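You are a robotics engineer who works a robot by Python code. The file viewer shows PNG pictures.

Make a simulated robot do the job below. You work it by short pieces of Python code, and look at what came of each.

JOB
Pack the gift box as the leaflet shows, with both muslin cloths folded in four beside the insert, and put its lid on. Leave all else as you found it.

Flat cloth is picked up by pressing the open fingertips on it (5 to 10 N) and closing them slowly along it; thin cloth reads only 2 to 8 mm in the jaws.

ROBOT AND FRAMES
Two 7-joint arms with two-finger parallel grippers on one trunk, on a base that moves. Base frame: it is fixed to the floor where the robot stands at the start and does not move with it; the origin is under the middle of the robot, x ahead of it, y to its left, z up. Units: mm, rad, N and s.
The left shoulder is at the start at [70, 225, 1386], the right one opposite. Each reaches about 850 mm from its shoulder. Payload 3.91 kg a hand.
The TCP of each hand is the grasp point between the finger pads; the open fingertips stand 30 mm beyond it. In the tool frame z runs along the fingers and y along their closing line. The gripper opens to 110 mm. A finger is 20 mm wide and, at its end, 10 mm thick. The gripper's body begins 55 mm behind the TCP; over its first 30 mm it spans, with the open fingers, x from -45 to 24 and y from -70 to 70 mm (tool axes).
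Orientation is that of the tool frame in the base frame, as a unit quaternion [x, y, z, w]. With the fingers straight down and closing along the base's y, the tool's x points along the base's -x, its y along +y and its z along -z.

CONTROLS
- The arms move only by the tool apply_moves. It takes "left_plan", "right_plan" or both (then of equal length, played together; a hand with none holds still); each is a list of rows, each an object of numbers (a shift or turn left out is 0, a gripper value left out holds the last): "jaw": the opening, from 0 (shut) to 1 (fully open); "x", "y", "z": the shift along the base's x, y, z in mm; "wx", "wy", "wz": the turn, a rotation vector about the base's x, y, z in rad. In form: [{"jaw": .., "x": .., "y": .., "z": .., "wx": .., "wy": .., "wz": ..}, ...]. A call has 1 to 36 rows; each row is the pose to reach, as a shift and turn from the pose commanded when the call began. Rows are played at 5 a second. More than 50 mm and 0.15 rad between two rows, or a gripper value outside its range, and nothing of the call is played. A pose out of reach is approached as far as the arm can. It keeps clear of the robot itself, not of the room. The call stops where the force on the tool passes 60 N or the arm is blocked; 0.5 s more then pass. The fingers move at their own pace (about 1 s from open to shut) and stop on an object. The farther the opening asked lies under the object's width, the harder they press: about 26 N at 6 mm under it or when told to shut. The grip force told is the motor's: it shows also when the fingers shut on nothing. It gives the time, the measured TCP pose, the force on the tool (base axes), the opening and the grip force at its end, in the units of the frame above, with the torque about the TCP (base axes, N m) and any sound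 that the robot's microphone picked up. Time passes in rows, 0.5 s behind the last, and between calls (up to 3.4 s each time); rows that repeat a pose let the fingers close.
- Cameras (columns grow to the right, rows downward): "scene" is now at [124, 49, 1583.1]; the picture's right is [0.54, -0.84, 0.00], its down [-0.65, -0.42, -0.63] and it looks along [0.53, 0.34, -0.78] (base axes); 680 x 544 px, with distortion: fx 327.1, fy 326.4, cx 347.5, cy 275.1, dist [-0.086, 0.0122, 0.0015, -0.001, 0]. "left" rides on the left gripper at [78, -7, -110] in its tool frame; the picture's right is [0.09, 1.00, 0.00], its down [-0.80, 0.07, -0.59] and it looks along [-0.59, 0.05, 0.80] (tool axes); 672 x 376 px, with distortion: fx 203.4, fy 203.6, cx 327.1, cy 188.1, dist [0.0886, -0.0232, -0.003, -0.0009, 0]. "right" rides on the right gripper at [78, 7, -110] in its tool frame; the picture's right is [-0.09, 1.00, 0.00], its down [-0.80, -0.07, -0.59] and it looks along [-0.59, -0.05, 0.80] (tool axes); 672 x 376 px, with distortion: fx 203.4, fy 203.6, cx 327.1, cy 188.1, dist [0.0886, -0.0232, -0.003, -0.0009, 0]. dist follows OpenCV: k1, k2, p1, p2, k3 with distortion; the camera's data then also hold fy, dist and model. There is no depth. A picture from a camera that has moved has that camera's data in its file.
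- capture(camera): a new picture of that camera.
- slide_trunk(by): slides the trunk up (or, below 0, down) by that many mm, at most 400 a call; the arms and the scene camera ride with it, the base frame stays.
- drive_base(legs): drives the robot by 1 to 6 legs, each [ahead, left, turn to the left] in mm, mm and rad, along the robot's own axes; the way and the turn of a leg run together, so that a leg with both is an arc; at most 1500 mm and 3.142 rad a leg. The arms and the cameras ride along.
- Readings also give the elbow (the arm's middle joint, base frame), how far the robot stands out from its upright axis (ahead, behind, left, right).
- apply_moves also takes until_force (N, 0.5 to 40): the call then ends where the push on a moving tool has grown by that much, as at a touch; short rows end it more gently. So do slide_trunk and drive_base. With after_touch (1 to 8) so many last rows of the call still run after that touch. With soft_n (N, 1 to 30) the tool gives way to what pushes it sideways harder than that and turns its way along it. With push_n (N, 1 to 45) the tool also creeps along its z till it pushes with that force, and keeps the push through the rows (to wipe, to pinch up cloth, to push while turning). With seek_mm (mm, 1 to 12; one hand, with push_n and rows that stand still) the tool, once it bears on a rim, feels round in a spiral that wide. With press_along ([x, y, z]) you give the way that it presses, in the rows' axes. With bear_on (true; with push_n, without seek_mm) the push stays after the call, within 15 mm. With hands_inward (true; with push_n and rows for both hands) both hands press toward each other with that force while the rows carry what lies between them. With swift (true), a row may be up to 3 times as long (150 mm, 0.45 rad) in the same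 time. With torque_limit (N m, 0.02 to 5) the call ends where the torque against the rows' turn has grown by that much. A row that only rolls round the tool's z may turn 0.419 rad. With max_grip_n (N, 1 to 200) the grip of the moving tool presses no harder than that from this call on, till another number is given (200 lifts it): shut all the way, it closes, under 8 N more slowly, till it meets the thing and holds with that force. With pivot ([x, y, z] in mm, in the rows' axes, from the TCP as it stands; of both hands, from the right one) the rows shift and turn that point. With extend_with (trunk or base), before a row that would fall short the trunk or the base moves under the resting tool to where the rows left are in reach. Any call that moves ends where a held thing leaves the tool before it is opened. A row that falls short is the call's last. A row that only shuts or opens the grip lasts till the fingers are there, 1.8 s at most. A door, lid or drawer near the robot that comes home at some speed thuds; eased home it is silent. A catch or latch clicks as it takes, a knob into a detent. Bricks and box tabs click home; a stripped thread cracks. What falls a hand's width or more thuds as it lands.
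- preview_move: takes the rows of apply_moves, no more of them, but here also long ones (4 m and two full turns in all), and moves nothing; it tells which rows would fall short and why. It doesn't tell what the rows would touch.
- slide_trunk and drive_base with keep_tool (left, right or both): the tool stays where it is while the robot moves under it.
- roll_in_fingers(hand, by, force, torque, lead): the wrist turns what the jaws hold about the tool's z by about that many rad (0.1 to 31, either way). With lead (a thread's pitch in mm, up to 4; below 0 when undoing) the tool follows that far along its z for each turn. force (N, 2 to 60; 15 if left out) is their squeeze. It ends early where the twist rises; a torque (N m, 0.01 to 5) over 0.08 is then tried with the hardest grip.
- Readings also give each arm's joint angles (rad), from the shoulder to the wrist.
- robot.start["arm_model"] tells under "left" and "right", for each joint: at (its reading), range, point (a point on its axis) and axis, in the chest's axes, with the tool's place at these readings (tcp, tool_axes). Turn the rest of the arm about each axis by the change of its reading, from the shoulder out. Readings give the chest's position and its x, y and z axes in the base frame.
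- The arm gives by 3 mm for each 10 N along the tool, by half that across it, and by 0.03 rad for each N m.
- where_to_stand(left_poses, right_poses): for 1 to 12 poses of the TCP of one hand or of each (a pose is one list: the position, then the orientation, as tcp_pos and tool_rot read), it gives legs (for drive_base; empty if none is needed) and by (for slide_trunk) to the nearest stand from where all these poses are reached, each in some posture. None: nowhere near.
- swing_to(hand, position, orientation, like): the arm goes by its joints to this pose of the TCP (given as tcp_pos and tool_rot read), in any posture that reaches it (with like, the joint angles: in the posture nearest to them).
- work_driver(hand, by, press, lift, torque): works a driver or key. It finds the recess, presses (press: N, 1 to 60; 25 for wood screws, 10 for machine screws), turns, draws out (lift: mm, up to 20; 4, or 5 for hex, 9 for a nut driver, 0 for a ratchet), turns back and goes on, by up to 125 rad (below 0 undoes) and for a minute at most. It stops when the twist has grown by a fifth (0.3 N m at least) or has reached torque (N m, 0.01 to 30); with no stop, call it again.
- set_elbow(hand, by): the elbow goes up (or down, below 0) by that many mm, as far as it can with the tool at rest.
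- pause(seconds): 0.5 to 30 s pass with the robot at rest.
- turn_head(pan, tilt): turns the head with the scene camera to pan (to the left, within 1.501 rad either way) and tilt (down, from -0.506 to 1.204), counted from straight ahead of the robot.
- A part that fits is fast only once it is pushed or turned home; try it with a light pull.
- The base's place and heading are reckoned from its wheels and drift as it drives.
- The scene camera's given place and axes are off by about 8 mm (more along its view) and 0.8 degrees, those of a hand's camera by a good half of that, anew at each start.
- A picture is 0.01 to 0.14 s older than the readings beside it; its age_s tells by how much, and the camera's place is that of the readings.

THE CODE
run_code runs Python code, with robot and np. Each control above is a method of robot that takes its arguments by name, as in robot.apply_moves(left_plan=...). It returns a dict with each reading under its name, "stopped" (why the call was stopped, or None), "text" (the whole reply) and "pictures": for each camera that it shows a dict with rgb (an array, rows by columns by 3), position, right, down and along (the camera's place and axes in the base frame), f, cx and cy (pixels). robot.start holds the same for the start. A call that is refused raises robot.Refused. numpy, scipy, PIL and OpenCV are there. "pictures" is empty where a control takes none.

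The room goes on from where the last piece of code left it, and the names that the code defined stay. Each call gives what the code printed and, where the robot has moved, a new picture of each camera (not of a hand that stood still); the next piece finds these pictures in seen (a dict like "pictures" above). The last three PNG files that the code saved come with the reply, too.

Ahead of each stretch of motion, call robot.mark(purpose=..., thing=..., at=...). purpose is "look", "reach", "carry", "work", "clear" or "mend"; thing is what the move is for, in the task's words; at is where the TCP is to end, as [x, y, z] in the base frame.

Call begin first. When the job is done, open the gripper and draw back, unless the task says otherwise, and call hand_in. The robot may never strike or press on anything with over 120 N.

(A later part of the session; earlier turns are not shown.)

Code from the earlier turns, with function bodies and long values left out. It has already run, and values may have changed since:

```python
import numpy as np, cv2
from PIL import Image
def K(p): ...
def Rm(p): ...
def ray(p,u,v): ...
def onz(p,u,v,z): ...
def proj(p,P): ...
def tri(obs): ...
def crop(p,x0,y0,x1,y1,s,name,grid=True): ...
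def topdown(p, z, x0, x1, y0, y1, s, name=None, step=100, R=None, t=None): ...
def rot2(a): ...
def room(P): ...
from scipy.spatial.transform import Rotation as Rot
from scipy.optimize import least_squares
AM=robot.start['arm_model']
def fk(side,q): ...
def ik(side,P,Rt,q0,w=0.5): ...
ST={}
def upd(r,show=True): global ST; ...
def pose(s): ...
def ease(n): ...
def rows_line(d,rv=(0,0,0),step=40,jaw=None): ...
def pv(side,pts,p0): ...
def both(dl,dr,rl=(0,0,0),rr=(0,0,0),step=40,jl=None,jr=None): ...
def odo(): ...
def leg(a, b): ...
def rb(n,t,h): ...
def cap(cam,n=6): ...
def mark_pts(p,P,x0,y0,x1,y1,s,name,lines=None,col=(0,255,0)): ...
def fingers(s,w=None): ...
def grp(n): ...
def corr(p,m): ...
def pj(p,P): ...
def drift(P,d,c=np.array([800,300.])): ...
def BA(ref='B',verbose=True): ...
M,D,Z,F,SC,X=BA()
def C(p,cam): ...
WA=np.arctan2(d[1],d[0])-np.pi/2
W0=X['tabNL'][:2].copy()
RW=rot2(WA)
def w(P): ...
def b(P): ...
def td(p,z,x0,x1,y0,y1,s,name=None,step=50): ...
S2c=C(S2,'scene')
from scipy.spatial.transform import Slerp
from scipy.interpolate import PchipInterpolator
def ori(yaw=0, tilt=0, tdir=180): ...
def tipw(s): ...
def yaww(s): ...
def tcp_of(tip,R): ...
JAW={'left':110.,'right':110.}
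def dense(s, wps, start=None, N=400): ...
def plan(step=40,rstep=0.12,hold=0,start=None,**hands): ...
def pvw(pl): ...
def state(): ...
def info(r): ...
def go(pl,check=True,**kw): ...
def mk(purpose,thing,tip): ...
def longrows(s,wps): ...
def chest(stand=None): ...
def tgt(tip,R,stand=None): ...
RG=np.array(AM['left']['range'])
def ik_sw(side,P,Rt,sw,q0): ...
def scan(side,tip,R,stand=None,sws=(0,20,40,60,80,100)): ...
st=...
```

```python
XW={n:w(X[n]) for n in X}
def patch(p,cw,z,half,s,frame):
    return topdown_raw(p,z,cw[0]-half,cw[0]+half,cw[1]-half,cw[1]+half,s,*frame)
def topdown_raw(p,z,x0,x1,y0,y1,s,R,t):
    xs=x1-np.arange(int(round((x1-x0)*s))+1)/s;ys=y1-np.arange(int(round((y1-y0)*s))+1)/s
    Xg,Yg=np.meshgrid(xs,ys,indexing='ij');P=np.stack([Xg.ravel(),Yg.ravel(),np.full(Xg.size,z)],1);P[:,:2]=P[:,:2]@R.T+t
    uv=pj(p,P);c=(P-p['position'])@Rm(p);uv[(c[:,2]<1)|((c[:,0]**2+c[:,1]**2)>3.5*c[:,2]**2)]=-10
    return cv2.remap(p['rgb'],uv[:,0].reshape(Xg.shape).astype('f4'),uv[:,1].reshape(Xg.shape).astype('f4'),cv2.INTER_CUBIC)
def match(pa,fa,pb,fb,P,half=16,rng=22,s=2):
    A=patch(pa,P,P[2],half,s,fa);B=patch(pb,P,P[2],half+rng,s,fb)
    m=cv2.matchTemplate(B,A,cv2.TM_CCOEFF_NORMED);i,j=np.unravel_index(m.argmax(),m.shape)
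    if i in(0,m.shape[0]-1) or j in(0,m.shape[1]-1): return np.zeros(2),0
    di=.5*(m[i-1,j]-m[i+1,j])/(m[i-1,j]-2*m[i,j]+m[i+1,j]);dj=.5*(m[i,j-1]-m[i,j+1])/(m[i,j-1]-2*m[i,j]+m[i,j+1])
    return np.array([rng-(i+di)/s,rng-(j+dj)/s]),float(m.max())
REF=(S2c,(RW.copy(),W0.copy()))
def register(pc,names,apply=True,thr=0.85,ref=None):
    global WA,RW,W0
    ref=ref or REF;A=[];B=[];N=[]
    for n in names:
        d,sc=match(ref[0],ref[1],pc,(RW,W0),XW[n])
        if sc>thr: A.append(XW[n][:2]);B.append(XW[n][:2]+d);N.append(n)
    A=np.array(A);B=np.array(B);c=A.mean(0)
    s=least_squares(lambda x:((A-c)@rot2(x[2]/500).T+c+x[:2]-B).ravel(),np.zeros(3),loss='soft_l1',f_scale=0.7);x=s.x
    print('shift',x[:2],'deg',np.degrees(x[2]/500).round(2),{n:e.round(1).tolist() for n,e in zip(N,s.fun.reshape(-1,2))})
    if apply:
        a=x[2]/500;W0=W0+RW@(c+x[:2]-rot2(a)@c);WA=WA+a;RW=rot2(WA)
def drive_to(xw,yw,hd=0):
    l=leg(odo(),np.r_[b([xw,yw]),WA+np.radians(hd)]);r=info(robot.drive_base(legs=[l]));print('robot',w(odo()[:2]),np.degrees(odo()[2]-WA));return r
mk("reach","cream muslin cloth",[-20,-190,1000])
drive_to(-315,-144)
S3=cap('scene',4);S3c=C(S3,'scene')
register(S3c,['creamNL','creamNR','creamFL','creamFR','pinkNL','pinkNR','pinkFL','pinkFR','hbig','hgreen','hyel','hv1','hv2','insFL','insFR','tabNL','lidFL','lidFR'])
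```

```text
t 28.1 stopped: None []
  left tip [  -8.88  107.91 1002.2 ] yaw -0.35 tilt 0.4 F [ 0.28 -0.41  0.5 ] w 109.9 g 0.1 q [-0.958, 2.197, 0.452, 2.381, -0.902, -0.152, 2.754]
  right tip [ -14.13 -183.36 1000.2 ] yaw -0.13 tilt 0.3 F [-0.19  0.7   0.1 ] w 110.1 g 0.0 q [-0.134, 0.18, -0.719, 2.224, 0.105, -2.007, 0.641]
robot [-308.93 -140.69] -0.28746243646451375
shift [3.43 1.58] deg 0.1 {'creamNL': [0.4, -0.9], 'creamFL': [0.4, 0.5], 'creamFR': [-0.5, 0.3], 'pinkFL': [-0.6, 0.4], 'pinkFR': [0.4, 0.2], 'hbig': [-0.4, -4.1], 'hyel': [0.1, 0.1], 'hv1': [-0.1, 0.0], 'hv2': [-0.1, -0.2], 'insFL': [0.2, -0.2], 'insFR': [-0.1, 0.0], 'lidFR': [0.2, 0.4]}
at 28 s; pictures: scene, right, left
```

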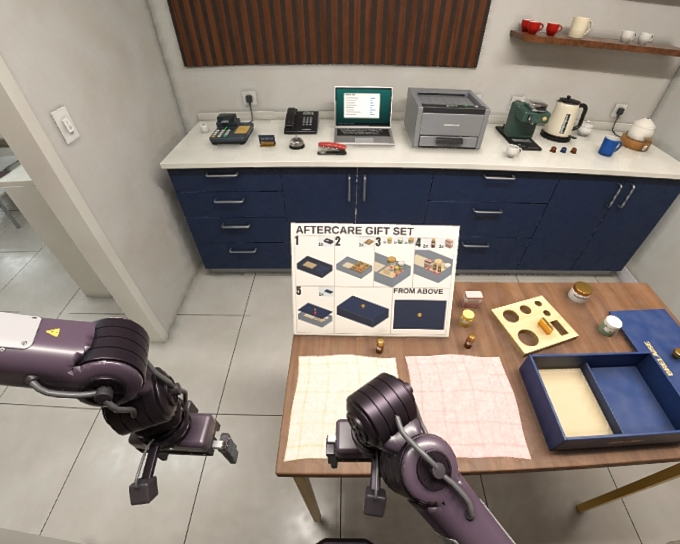

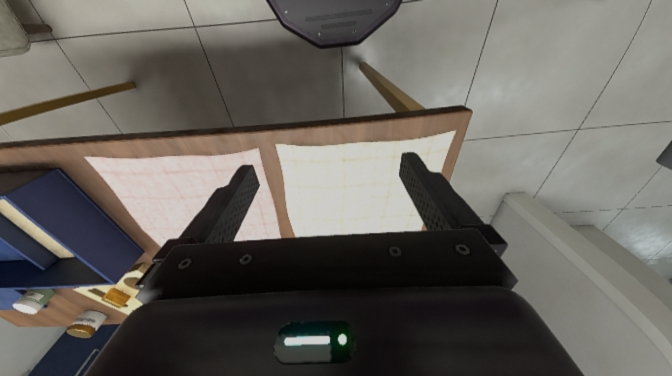

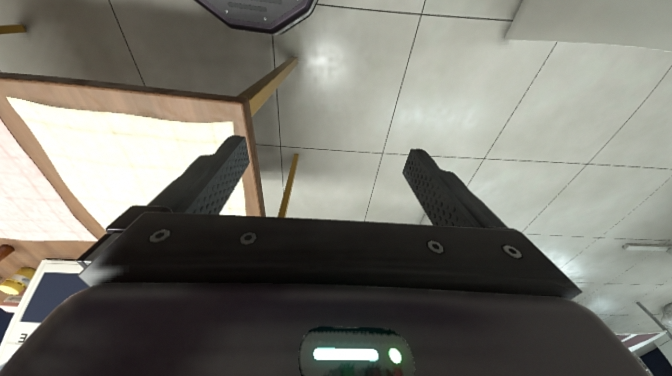

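```python
def simswing(side,q1,n=9):
    c,Rc=chest();q0=np.array(ST[side+'_joint angles'])
    for s in np.linspace(0,1,n):
        p,R,pts=fk(side,q0+(q1-q0)*s);tip=Rc@(p+R[:,2]*30)+c;cam=Rc@(p+R@[90,0,-110])+c
        print('   tip',w(tip).round(),'z',(RW.T@(Rc@R[:,2])[:2]),'cam',w(cam).round(),'elb',w(Rc@pts[3]+c).round())
HOV={'left':[160,-40,940],'right':[160,-250,940]};QH={}
for side in HOV:
    P,Rt=tgt(HOV[side],ori());q,e=ik_sw(side,P,Rt,np.radians(90),np.array([1,.5,-1.5,1.4,-1.3,-.5,2.4]));QH[side]=q;print(side,q,e);simswing(side,q)
```

```text
left [ 1.15  0.47 -1.46  1.45 -1.44 -0.36  2.51] 7.260351104783896e-13
   tip [ -15.  104. 1003.] z [-0. -0.] cam [-105.  105. 1144.] elb [ -81.  320. 1475.]
   tip [  27.  193. 1012.] z [0.09 0.07] cam [ -71.  159. 1142.] elb [-147.  356. 1467.]
   tip [  35.  247. 1001.] z [0.1  0.06] cam [ -57.  193. 1129.] elb [-199.  377. 1428.]
   tip [ 34. 251. 969.] z [ 0.09 -0.01] cam [ -48.  196. 1103.] elb [-224.  383. 1370.]
   tip [ 42. 210. 932.] z [ 0.05 -0.12] cam [ -32.  168. 1074.] elb [-216.  372. 1307.]
   tip [ 63. 138. 906.] z [ 0.   -0.22] cam [  -9.  115. 1055.] elb [-177.  347. 1256.]
   tip [ 89.  59. 900.] z [-0.05 -0.25] cam [  17.   54. 1050.] elb [-117.  308. 1229.]
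   tip [119.  -5. 912.] z [-0.07 -0.17] cam [  42.   -2. 1060.] elb [ -49.  258. 1235.]
   tip [160. -40. 940.] z [-0.  0.] cam [  70.  -40. 1080.] elb [  11.  201. 1273.]
right [ 1.15  0.48 -1.46  1.45 -1.43 -0.36  2.5 ] 8.892514959508818e-13
   tip [ -19. -186. 1001.] z [ 0. -0.] cam [-109. -185. 1141.] elb [-270. -408. 1087.]
   tip [  45. -151. 1001.] z [0.26 0.01] cam [ -78. -156. 1112.] elb [-224. -418. 1089.]
   tip [  91. -111. 1003.] z [0.44 0.09] cam [ -50. -132. 1087.] elb [-178. -428. 1098.]
   tip [119. -77. 997.] z [0.52 0.2 ] cam [ -27. -118. 1065.] elb [-136. -438. 1113.]
   tip [133. -60. 981.] z [0.5  0.28] cam [  -9. -118. 1045.] elb [ -96. -448. 1136.]
   tip [141. -69. 957.] z [0.42 0.31] cam [   8. -135. 1031.] elb [ -62. -458. 1164.]
   tip [ 148. -107.  935.] z [0.3  0.26] cam [  26. -168. 1030.] elb [ -33. -468. 1197.]
   tip [ 155. -171.  926.] z [0.16 0.15] cam [  47. -209. 1046.] elb [  -9. -478. 1234.]
   tip [ 160. -250.  940.] z [-0.  0.] cam [  70. -250. 1080.] elb [   7. -488. 1274.]
at 28 s; pictures: none, as the robot has not moved
```

```python
HOV={'left':[205,-45,935],'right':[205,-245,935]}
for side in ('right','left'):
    P,Rt=tgt(HOV[side],ori());q,e=ik_sw(side,P,Rt,np.radians(100),np.array([1,.5,-1.5,1.4,-1.3,-.5,2.4]));print(side,q,e)
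    mk("reach","cream muslin cloth, far corner",HOV[side])
    info(robot.swing_to(hand=side,position=tcp_of(HOV[side],ori()).tolist(),orientation=ori().as_quat().tolist(),like=q.tolist()))
```

```text
right [ 1.27  0.37 -1.61  1.24 -1.33 -0.21  2.41] 2.0337581608164292e-13
t 31.4 stopped: None []
  left tip [ -10.77  104.2  1003.4 ] yaw -0.45 tilt 0.3 F [0.44 0.38 0.5 ] w 109.9 g 0.1 q [-0.96, 2.197, 0.45, 2.384, -0.901, -0.159, 2.754]
  right tip [ 204.57 -245.68  936.  ] yaw -0.00 tilt 0.1 F [ 0.38 -0.44  0.  ] w 110.1 g 0.0 q [1.236, 0.391, -1.559, 1.265, -1.356, -0.262, 2.407]
left [ 1.26  0.38 -1.61  1.25 -1.33 -0.22  2.43] 3.646339582480773e-13
t 36.2 stopped: None []
  left tip [206.27 -45.76 934.6 ] yaw -0.00 tilt 0.1 F [-0.95  0.64  0.5 ] w 109.9 g 0.1 q [1.22, 0.382, -1.538, 1.258, -1.37, -0.281, 2.419]
  right tip [ 204.35 -245.51  935.5 ] yaw -0.00 tilt 0.0 F [0.06 0.19 0.4 ] w 110.1 g 0.0 q [1.239, 0.391, -1.569, 1.269, -1.353, -0.258, 2.414]
at 36 s; pictures: scene, right, left
```

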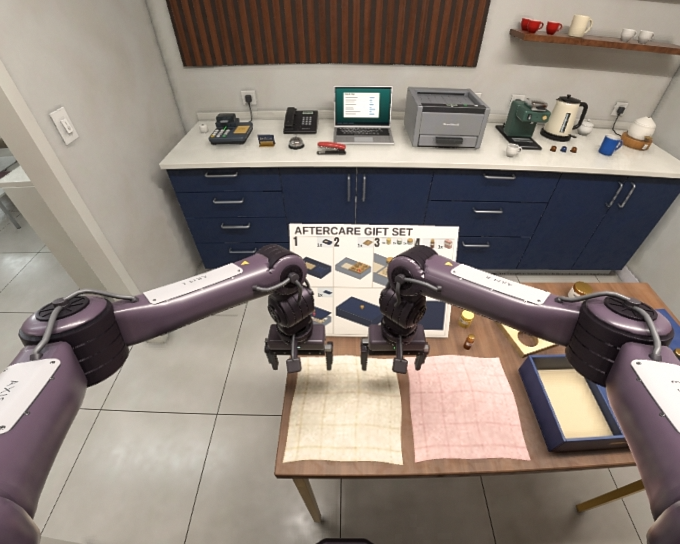

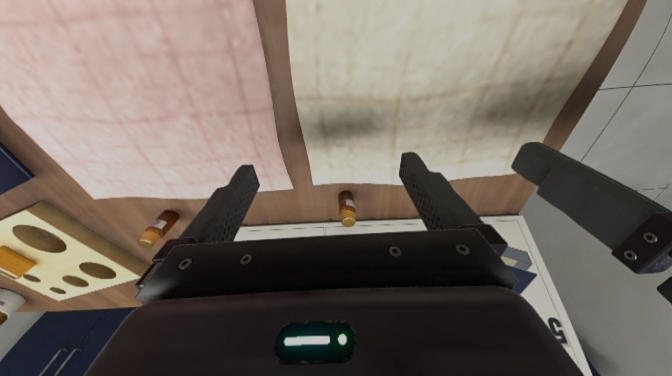

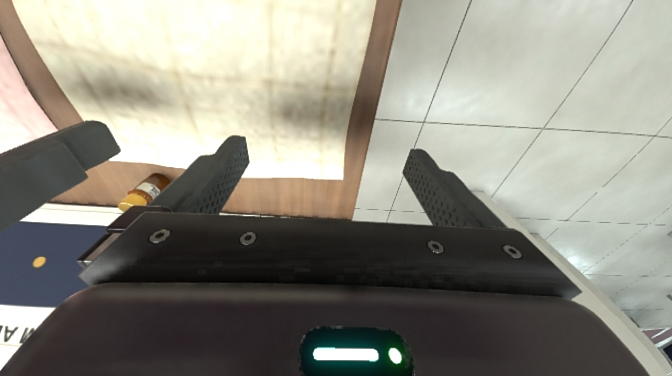

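```python
S4=cap('scene',4);L4=cap('left',2);R4=cap('right',2);P4={s:pose(s) for s in('left','right')}
S4c,L4c,R4c=C(S4,'scene'),C(L4,'left'),C(R4,'right')
pts=[b(XW[n]) for n in XW]
a=mark_pts(L4c,pts,100,100,450,230,4,None);c=mark_pts(R4c,pts,0,150,350,310,4,None)
Image.fromarray(np.vstack([a,c])).save('a.png')
mark_pts(S4c,pts,250,300,450,400,7,'b.png',fingers('left')+fingers('right'))
for th in(0,25,35,45):
    def path(y,y2): return [([263,y,860],ori()),([245,y2,905],ori(0,th*.15)),([200,y2,950],ori(0,th*.3)),([140,y2,965],ori(0,th*.6)),([70,y2,930],ori(0,th*.9)),([25,y2,872],ori(0,th))]
    print(th,pvw(dict(left_plan=longrows('left',path(-49,-65)),right_plan=longrows('right',path(-240,-224)))))
```

```text
Traceback (most recent call last):
  File "code27", line 5, in <module>
    a=mark_pts(L4c,pts,100,100,450,230,4,None);c=mark_pts(R4c,pts,0,150,350,310,4,None)
  File "code17", line 6, in mark_pts
    for u in uv: cv2.drawMarker(im,(int(u[0]),int(u[1])),col,cv2.MARKER_CROSS,7,1)
                 ~~~~~~~~~~~~~~^^^^^^^^^^^^^^^^^^^^^^^^^^^^^^^^^^^^^^^^^^^^^^^^^^^
cv2.error: OpenCV(4.12.0) :-1: error: (-5:Bad argument) in function 'drawMarker'
> Overload resolution failed:
>  - Can't parse 'position'. Sequence item with index 0 has a wrong type
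>  - Can't parse 'position'. Sequence item with index 0 has a wrong type
at 36 s; pictures: none, as the robot has not moved
```

```python
def vis(p,pts):
    c=(np.array(pts)-p['position'])@Rm(p);return np.array(pts)[(c[:,2]>5)&((c[:,0]**2+c[:,1]**2)<3.5*c[:,2]**2)]
a=mark_pts(L4c,vis(L4c,pts),100,100,450,230,4,None);c=mark_pts(R4c,vis(R4c,pts),0,150,350,310,4,None)
Image.fromarray(np.vstack([a,c])).save('a.png')
mark_pts(S4c,pts,250,300,450,400,7,'b.png',fingers('left')+fingers('right'))
for th in(0,25,35,45):
    def path(y,y2): return [([263,y,860],ori()),([245,y2,905],ori(0,th*.15)),([200,y2,950],ori(0,th*.3)),([140,y2,965],ori(0,th*.6)),([70,y2,930],ori(0,th*.9)),([25,y2,872],ori(0,th))]
    print(th,pvw(dict(left_plan=longrows('left',path(-49,-65)),right_plan=longrows('right',path(-240,-224)))))
```

```text
0 every row is in reach
25 every row is in reach
35 every row is in reach
45 every row is in reach
at 36 s; pictures: scene, a.png, b.png
```

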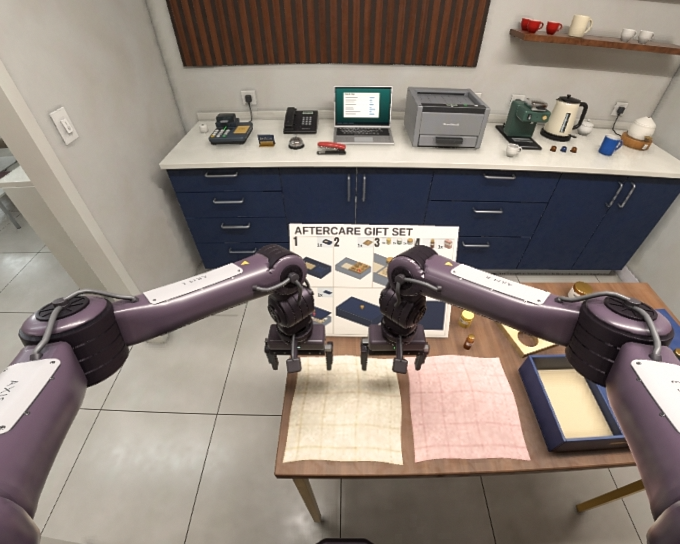

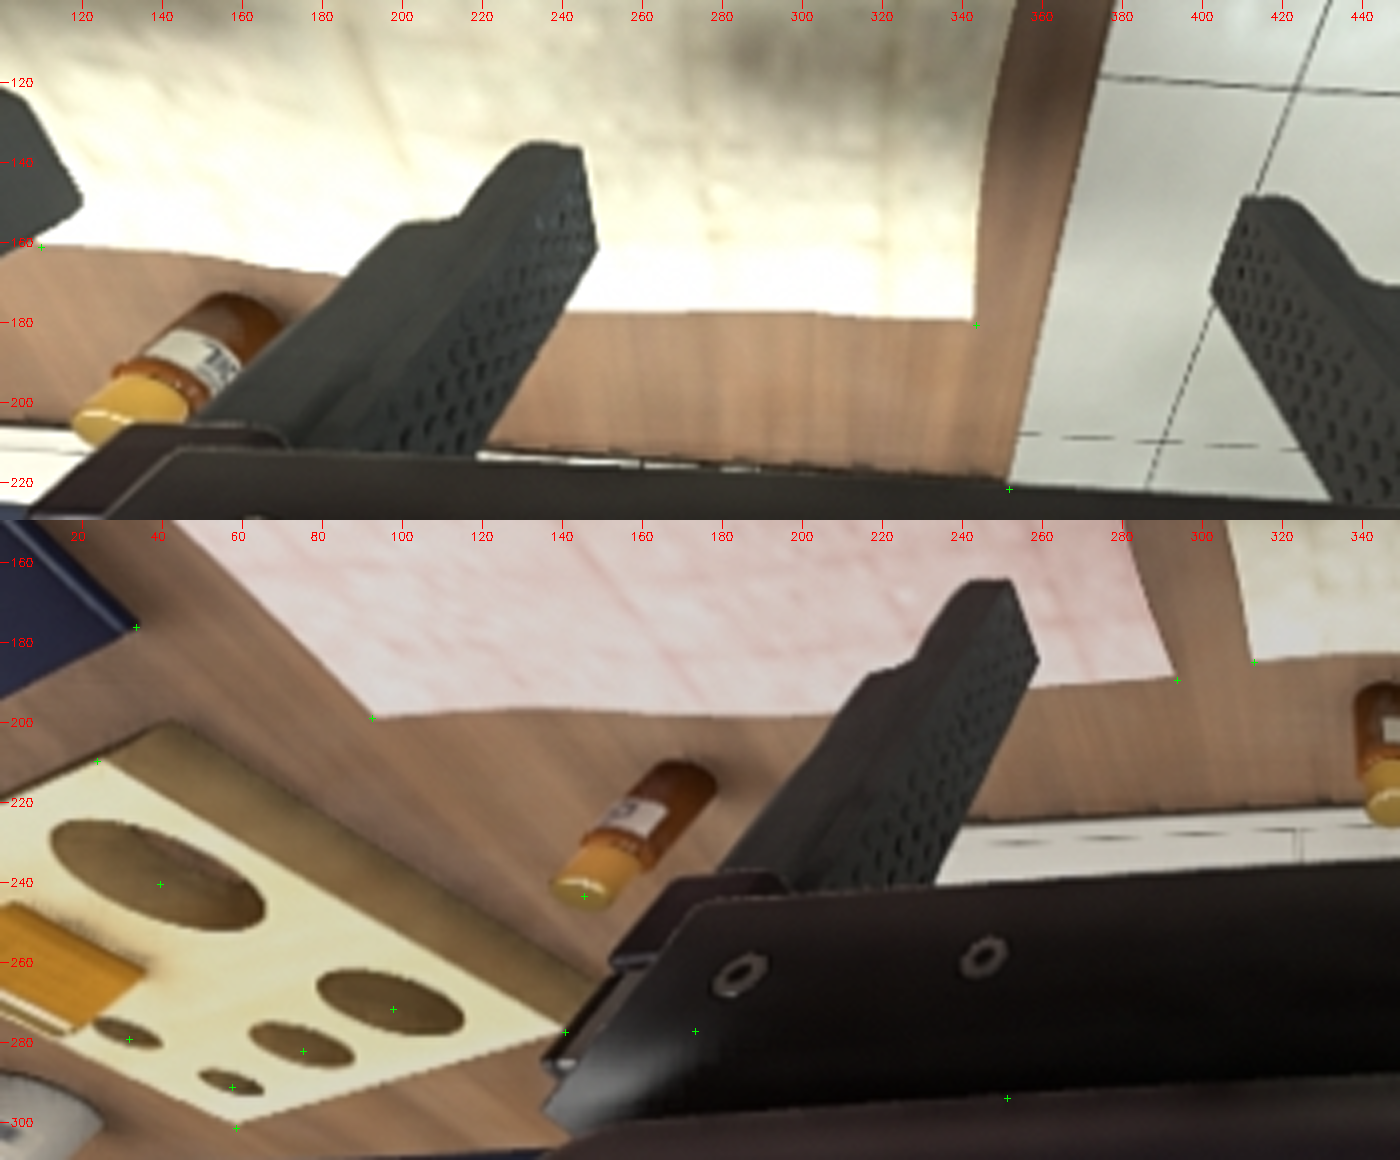

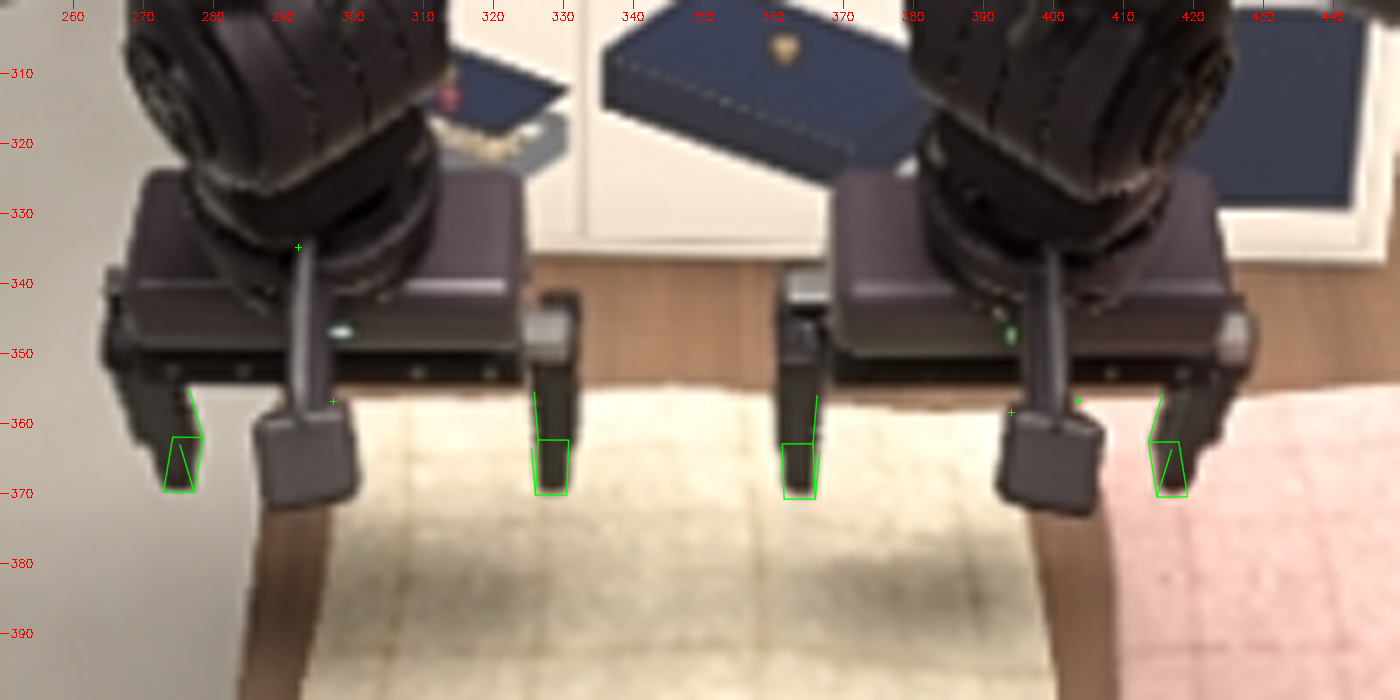

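```python
def vecb(v): v=np.array(v,float);return np.r_[RW@v[:2],v[2]]
def row(v=(0,0,0),jaw=None):
    d=vecb(v);o=dict(x=float(d[0]),y=float(d[1]),z=float(d[2]))
    if jaw is not None:o['jaw']=float(np.clip(jaw/110,0,1))
    return o
mk("reach","cream muslin cloth, far corners",[264,-48,862])
go(plan(step=22,hold=1,left=[([255,-47.5,895],ori(),34),([264,-47.5,863],ori(),34)],right=[([251,-242,895],ori(),34),([260,-242,863],ori(),34)]))
mk("work","pinch up the cream muslin cloth",[264,-64,858])
r=go(dict(left_plan=[row()]*3,right_plan=[row()]*3),check=False,push_n=7)
```

```text
t 38.9 stopped: None ["left joints allow a turn about the tool's z of: [5.76, -3.142]", "right joints allow a turn about the tool's z of: [3.316, -5.76]"]
  left tip [264.54 -46.77 862.6 ] yaw 0.00 tilt 0.3 F [-0.38  0.44 -0.2 ] w 33.6 g 0.2 q [1.18, 0.126, -1.655, 0.688, -1.18, -0.15, 2.126]
  right tip [ 261.73 -241.86  862.1 ] yaw -0.00 tilt 0.1 F [ 0.32 -0.    1.1 ] w 34.4 g 0.2 q [1.185, 0.112, -1.679, 0.677, -1.171, -0.127, 2.128]
t 39.9 stopped: None ["left joints allow a turn about the tool's z of: [5.76, -3.142]", "right joints allow a turn about the tool's z of: [3.316, -5.76]"]
  left tip [262.6  -46.48 861.1 ] yaw -0.00 tilt 0.4 F [-0.82  1.02  9.2 ] w 33.6 g 0.1 q [1.175, 0.112, -1.656, 0.66, -1.173, -0.143, 2.114]
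  right tip [ 262.45 -241.77  861.2 ] yaw -0.00 tilt 0.2 F [ 0.18 -1.33  8.6 ] w 34.4 g 0.1 q [1.183, 0.096, -1.682, 0.648, -1.168, -0.12, 2.115]
at 40 s; pictures: scene, right, left
```

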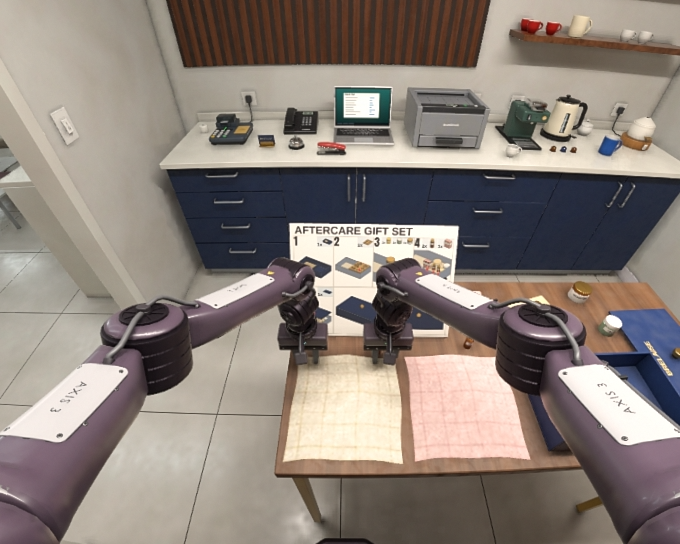

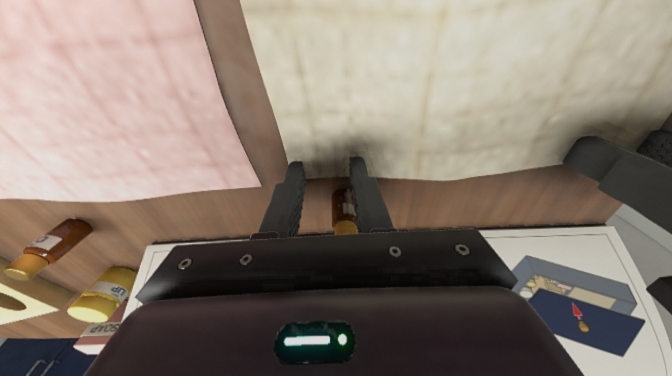

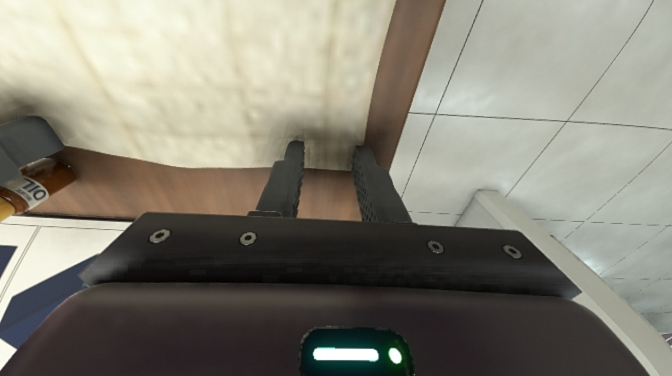

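```python
def pinch_rows(w0,shift,n=8,hold=3):
    out=[]
    for i in range(1,n+1):
        out.append(row(np.array(shift,float)*max(0,i-.5)/(n-.5),w0*(1-i/n)))
    return out+[out[-1]]*hold
r=go(dict(left_plan=pinch_rows(34,[0,-14,0]),right_plan=pinch_rows(34,[0,14,0])),check=False,push_n=7)
def look(sc=(250,300,450,490),hands=True):
    p=C(cap('scene',3),'scene');crop(p,*sc,6,'a.png')
    if hands:
        ims=[cv2.resize(robot.capture(camera=s)['pictures'][s]['rgb'][:250,120:560],None,fx=2.5,fy=2.5,interpolation=cv2.INTER_CUBIC) for s in('left','right')]
        Image.fromarray(np.vstack(ims)).save('b.png')
    return p
look();
```

```text
t 42.6 stopped: None ["left joints allow a turn about the tool's z of: [5.76, -2.967]", "right joints allow a turn about the tool's z of: [3.142, -5.76]"]
  left tip [263.78 -61.07 862.2 ] yaw 0.13 tilt 0.2 F [-0.43  2.15  7.  ] w 6.4 g 15.2 q [1.173, 0.072, -1.653, 0.62, -1.178, -0.141, 2.115]
  right tip [ 261.66 -229.64  862.1 ] yaw -0.11 tilt 0.2 F [ 0.21 -1.23  7.7 ] w 2.5 g 11.2 q [1.182, 0.056, -1.681, 0.609, -1.173, -0.12, 2.117]
at 43 s; pictures: scene, right, left, a.png, b.png
```

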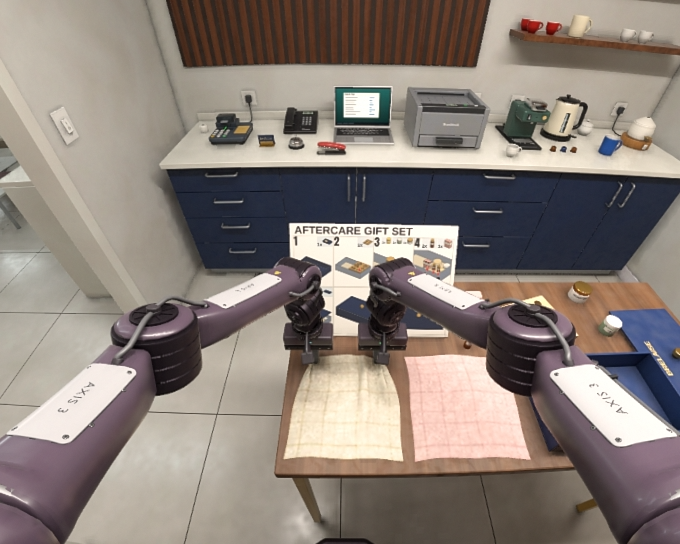

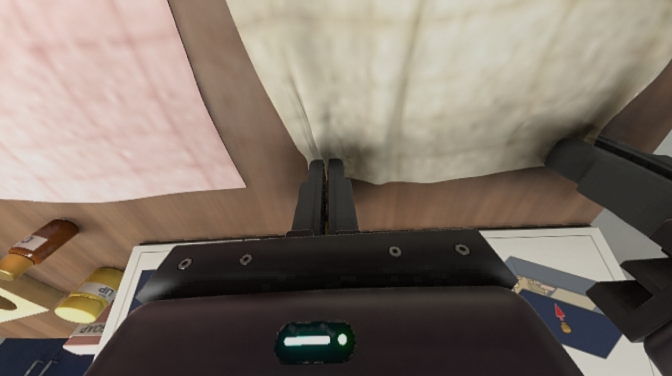

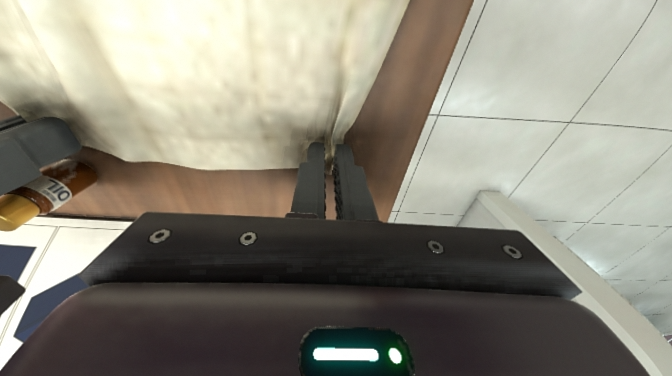

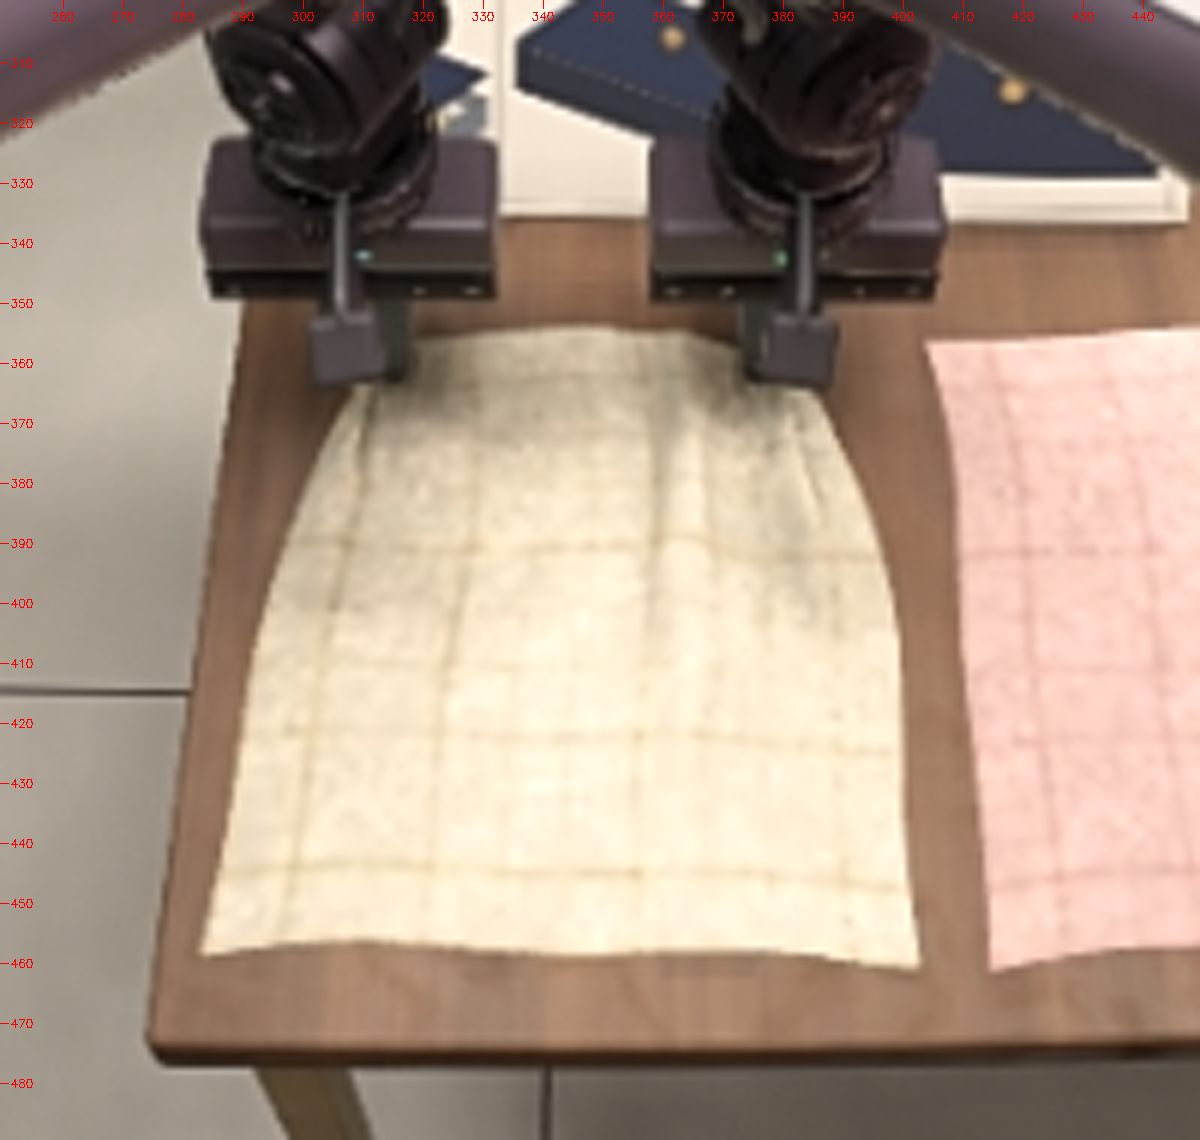

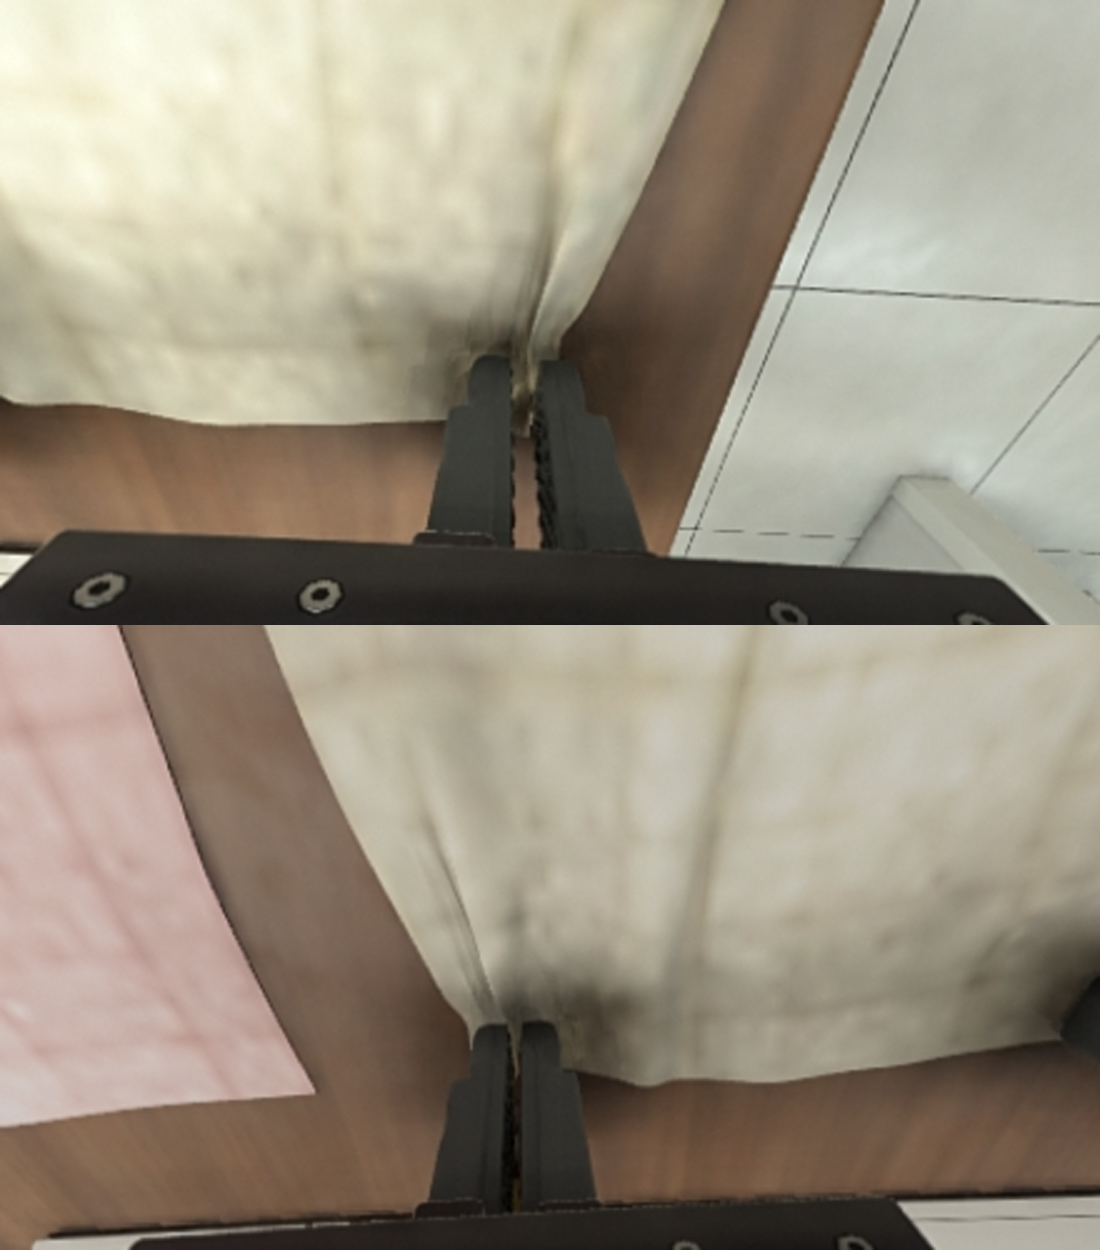

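```python
def arc(y0,y1):
    return [([252,y0,890],ori(0,3)),([215,y0,930],ori(0,12)),([150,(y0+y1)/2,950],ori(0,26)),([85,y1,932],ori(0,40))]
mk("work","fold the cream muslin cloth in half",[85,-58,932])
go(plan(step=22,left=arc(-60,-57),right=arc(-230,-229)))
pA=look((230,300,450,500))
```

```text
t 46.4 stopped: None ["left joints allow a turn about the tool's z of: [6.283, -3.316]", "right joints allow a turn about the tool's z of: [3.316, -6.283]"]
  left tip [ 83.16 -55.77 929.52] yaw -0.00 tilt 39.7 F [ 0.19 -0.06 -0.5 ] w 6.1 g 14.2 q [1.155, 0.621, -2.033, 2.084, -0.654, -1.295, 2.587]
  right tip [  86.29 -225.37  927.42] yaw 0.10 tilt 39.7 F [-0.69  0.45  0.7 ] w 2.4 g 10.9 q [1.162, 0.599, -2.035, 2.068, -0.66, -1.283, 2.59]
at 46 s; pictures: scene, right, left, a.png, b.png
```

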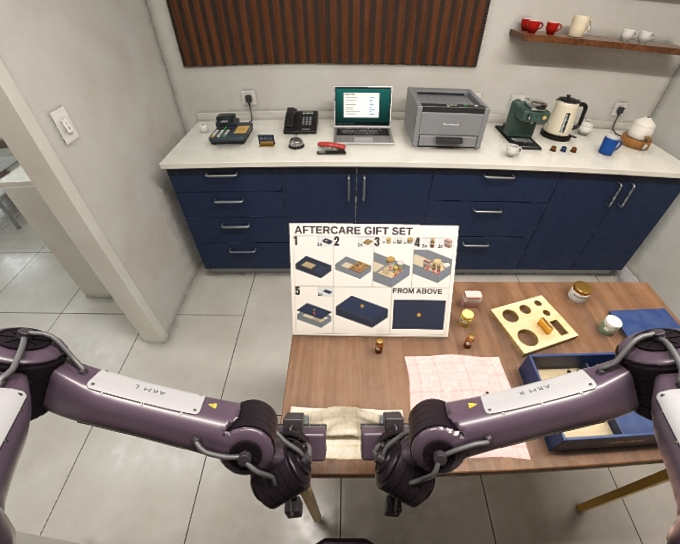

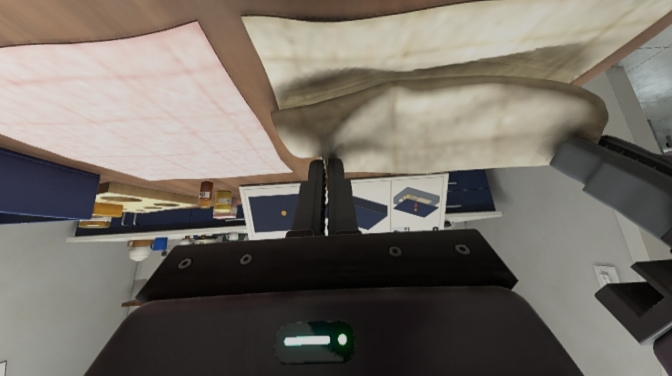

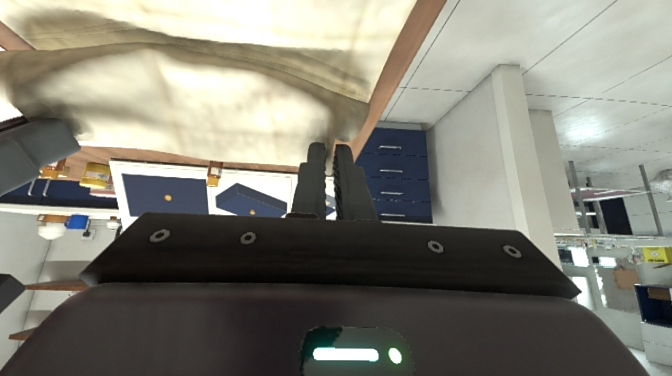

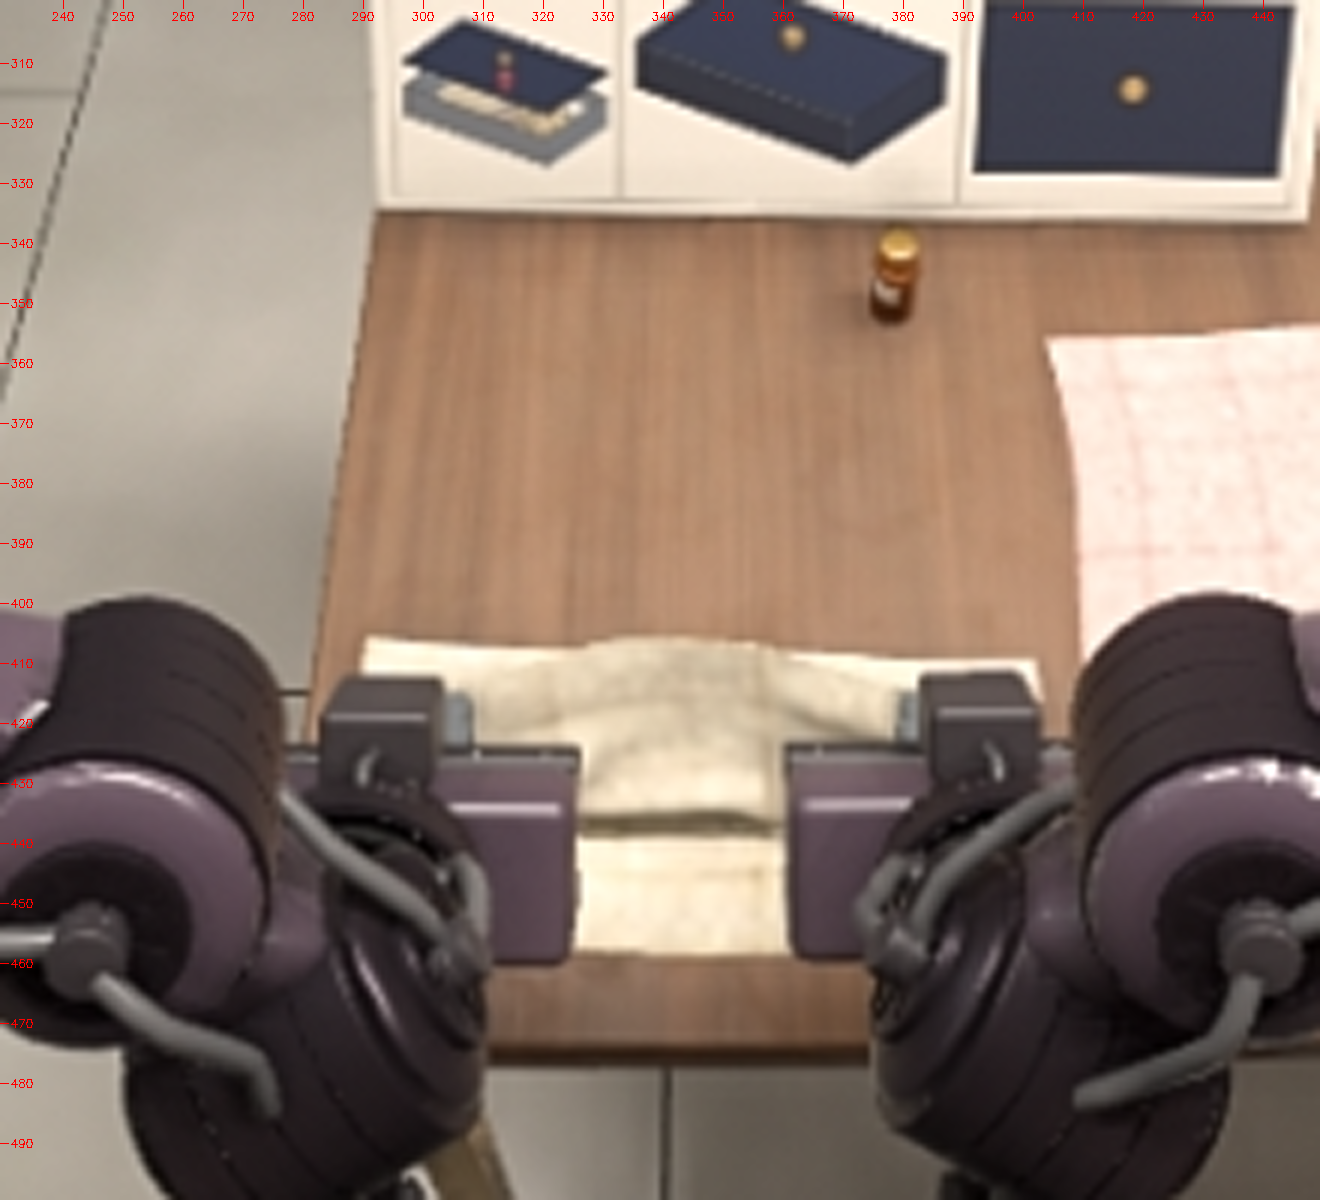

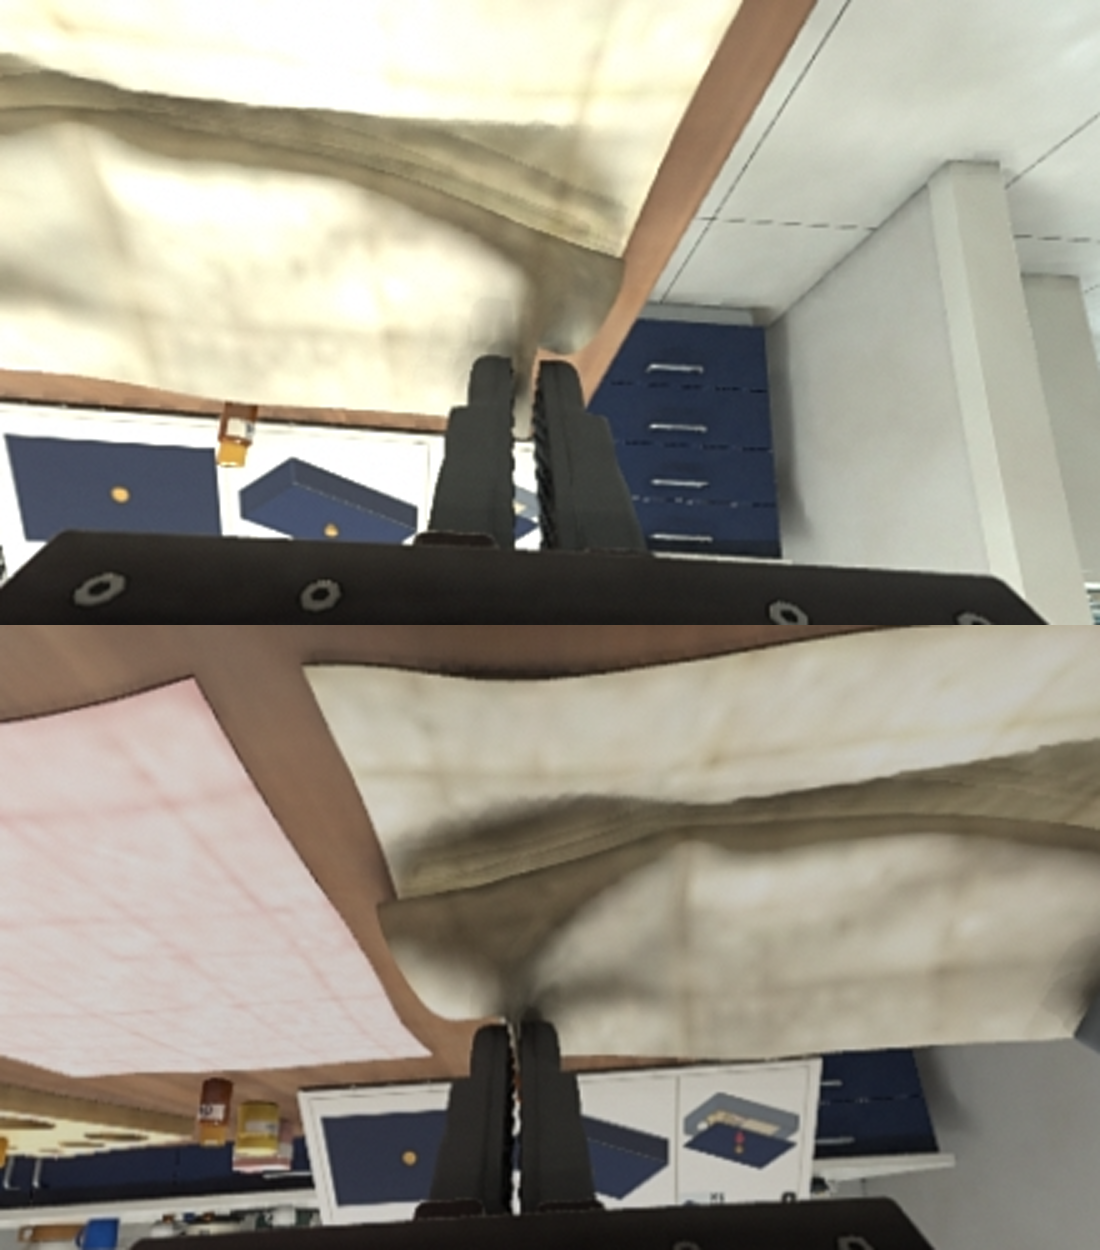

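```python
def ws(p,u,v,z=860): return w(onz(p,u,v,z))
for uv in[(290.5,405.7),(340,405.5),(402,409.5)]: print('fold',[ws(pA,*uv,z).round() for z in(862,875,900,925)])
print('near',ws(pA,340,458.5),'U',[ws(pA,345,436,z).round() for z in(870,885,900)])
LA=C(cap('left',2),'left');RA=C(cap('right',2),'right')
print('R near corner',ws(RA,241,16), 'edge',ws(RA,279,110))
def side_lines(y):
    return [[b([x,y,860]) for x in (26,150)]]+[[b([x,y-8,860]),b([x,y+8,860])] for x in (50,75,100,125,150)]
mark_pts(RA,[],180,0,672,260,3,'a.png',side_lines(-268));mark_pts(LA,[],0,0,492,260,3,'b.png',side_lines(-18));
```

```text
fold [array([142., -18., 862.]), array([137., -20., 875.]), array([126., -25., 900.]), array([115., -29., 925.])]
fold [array([ 144., -132.,  862.]), array([ 138., -132.,  875.]), array([ 127., -133.,  900.]), array([ 116., -133.,  925.])]
fold [array([ 133., -274.,  862.]), array([ 128., -272.,  875.]), array([ 118., -268.,  900.]), array([ 107., -263.,  925.])]
near [  29.31 -133.82  860.  ] U [array([  72., -144.,  870.]), array([  67., -144.,  885.]), array([  62., -144.,  900.])]
R near corner [  24.6  -265.15  860.  ] edge [ 104.51 -269.18  860.  ]
at 46 s; pictures: a.png, b.png
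```

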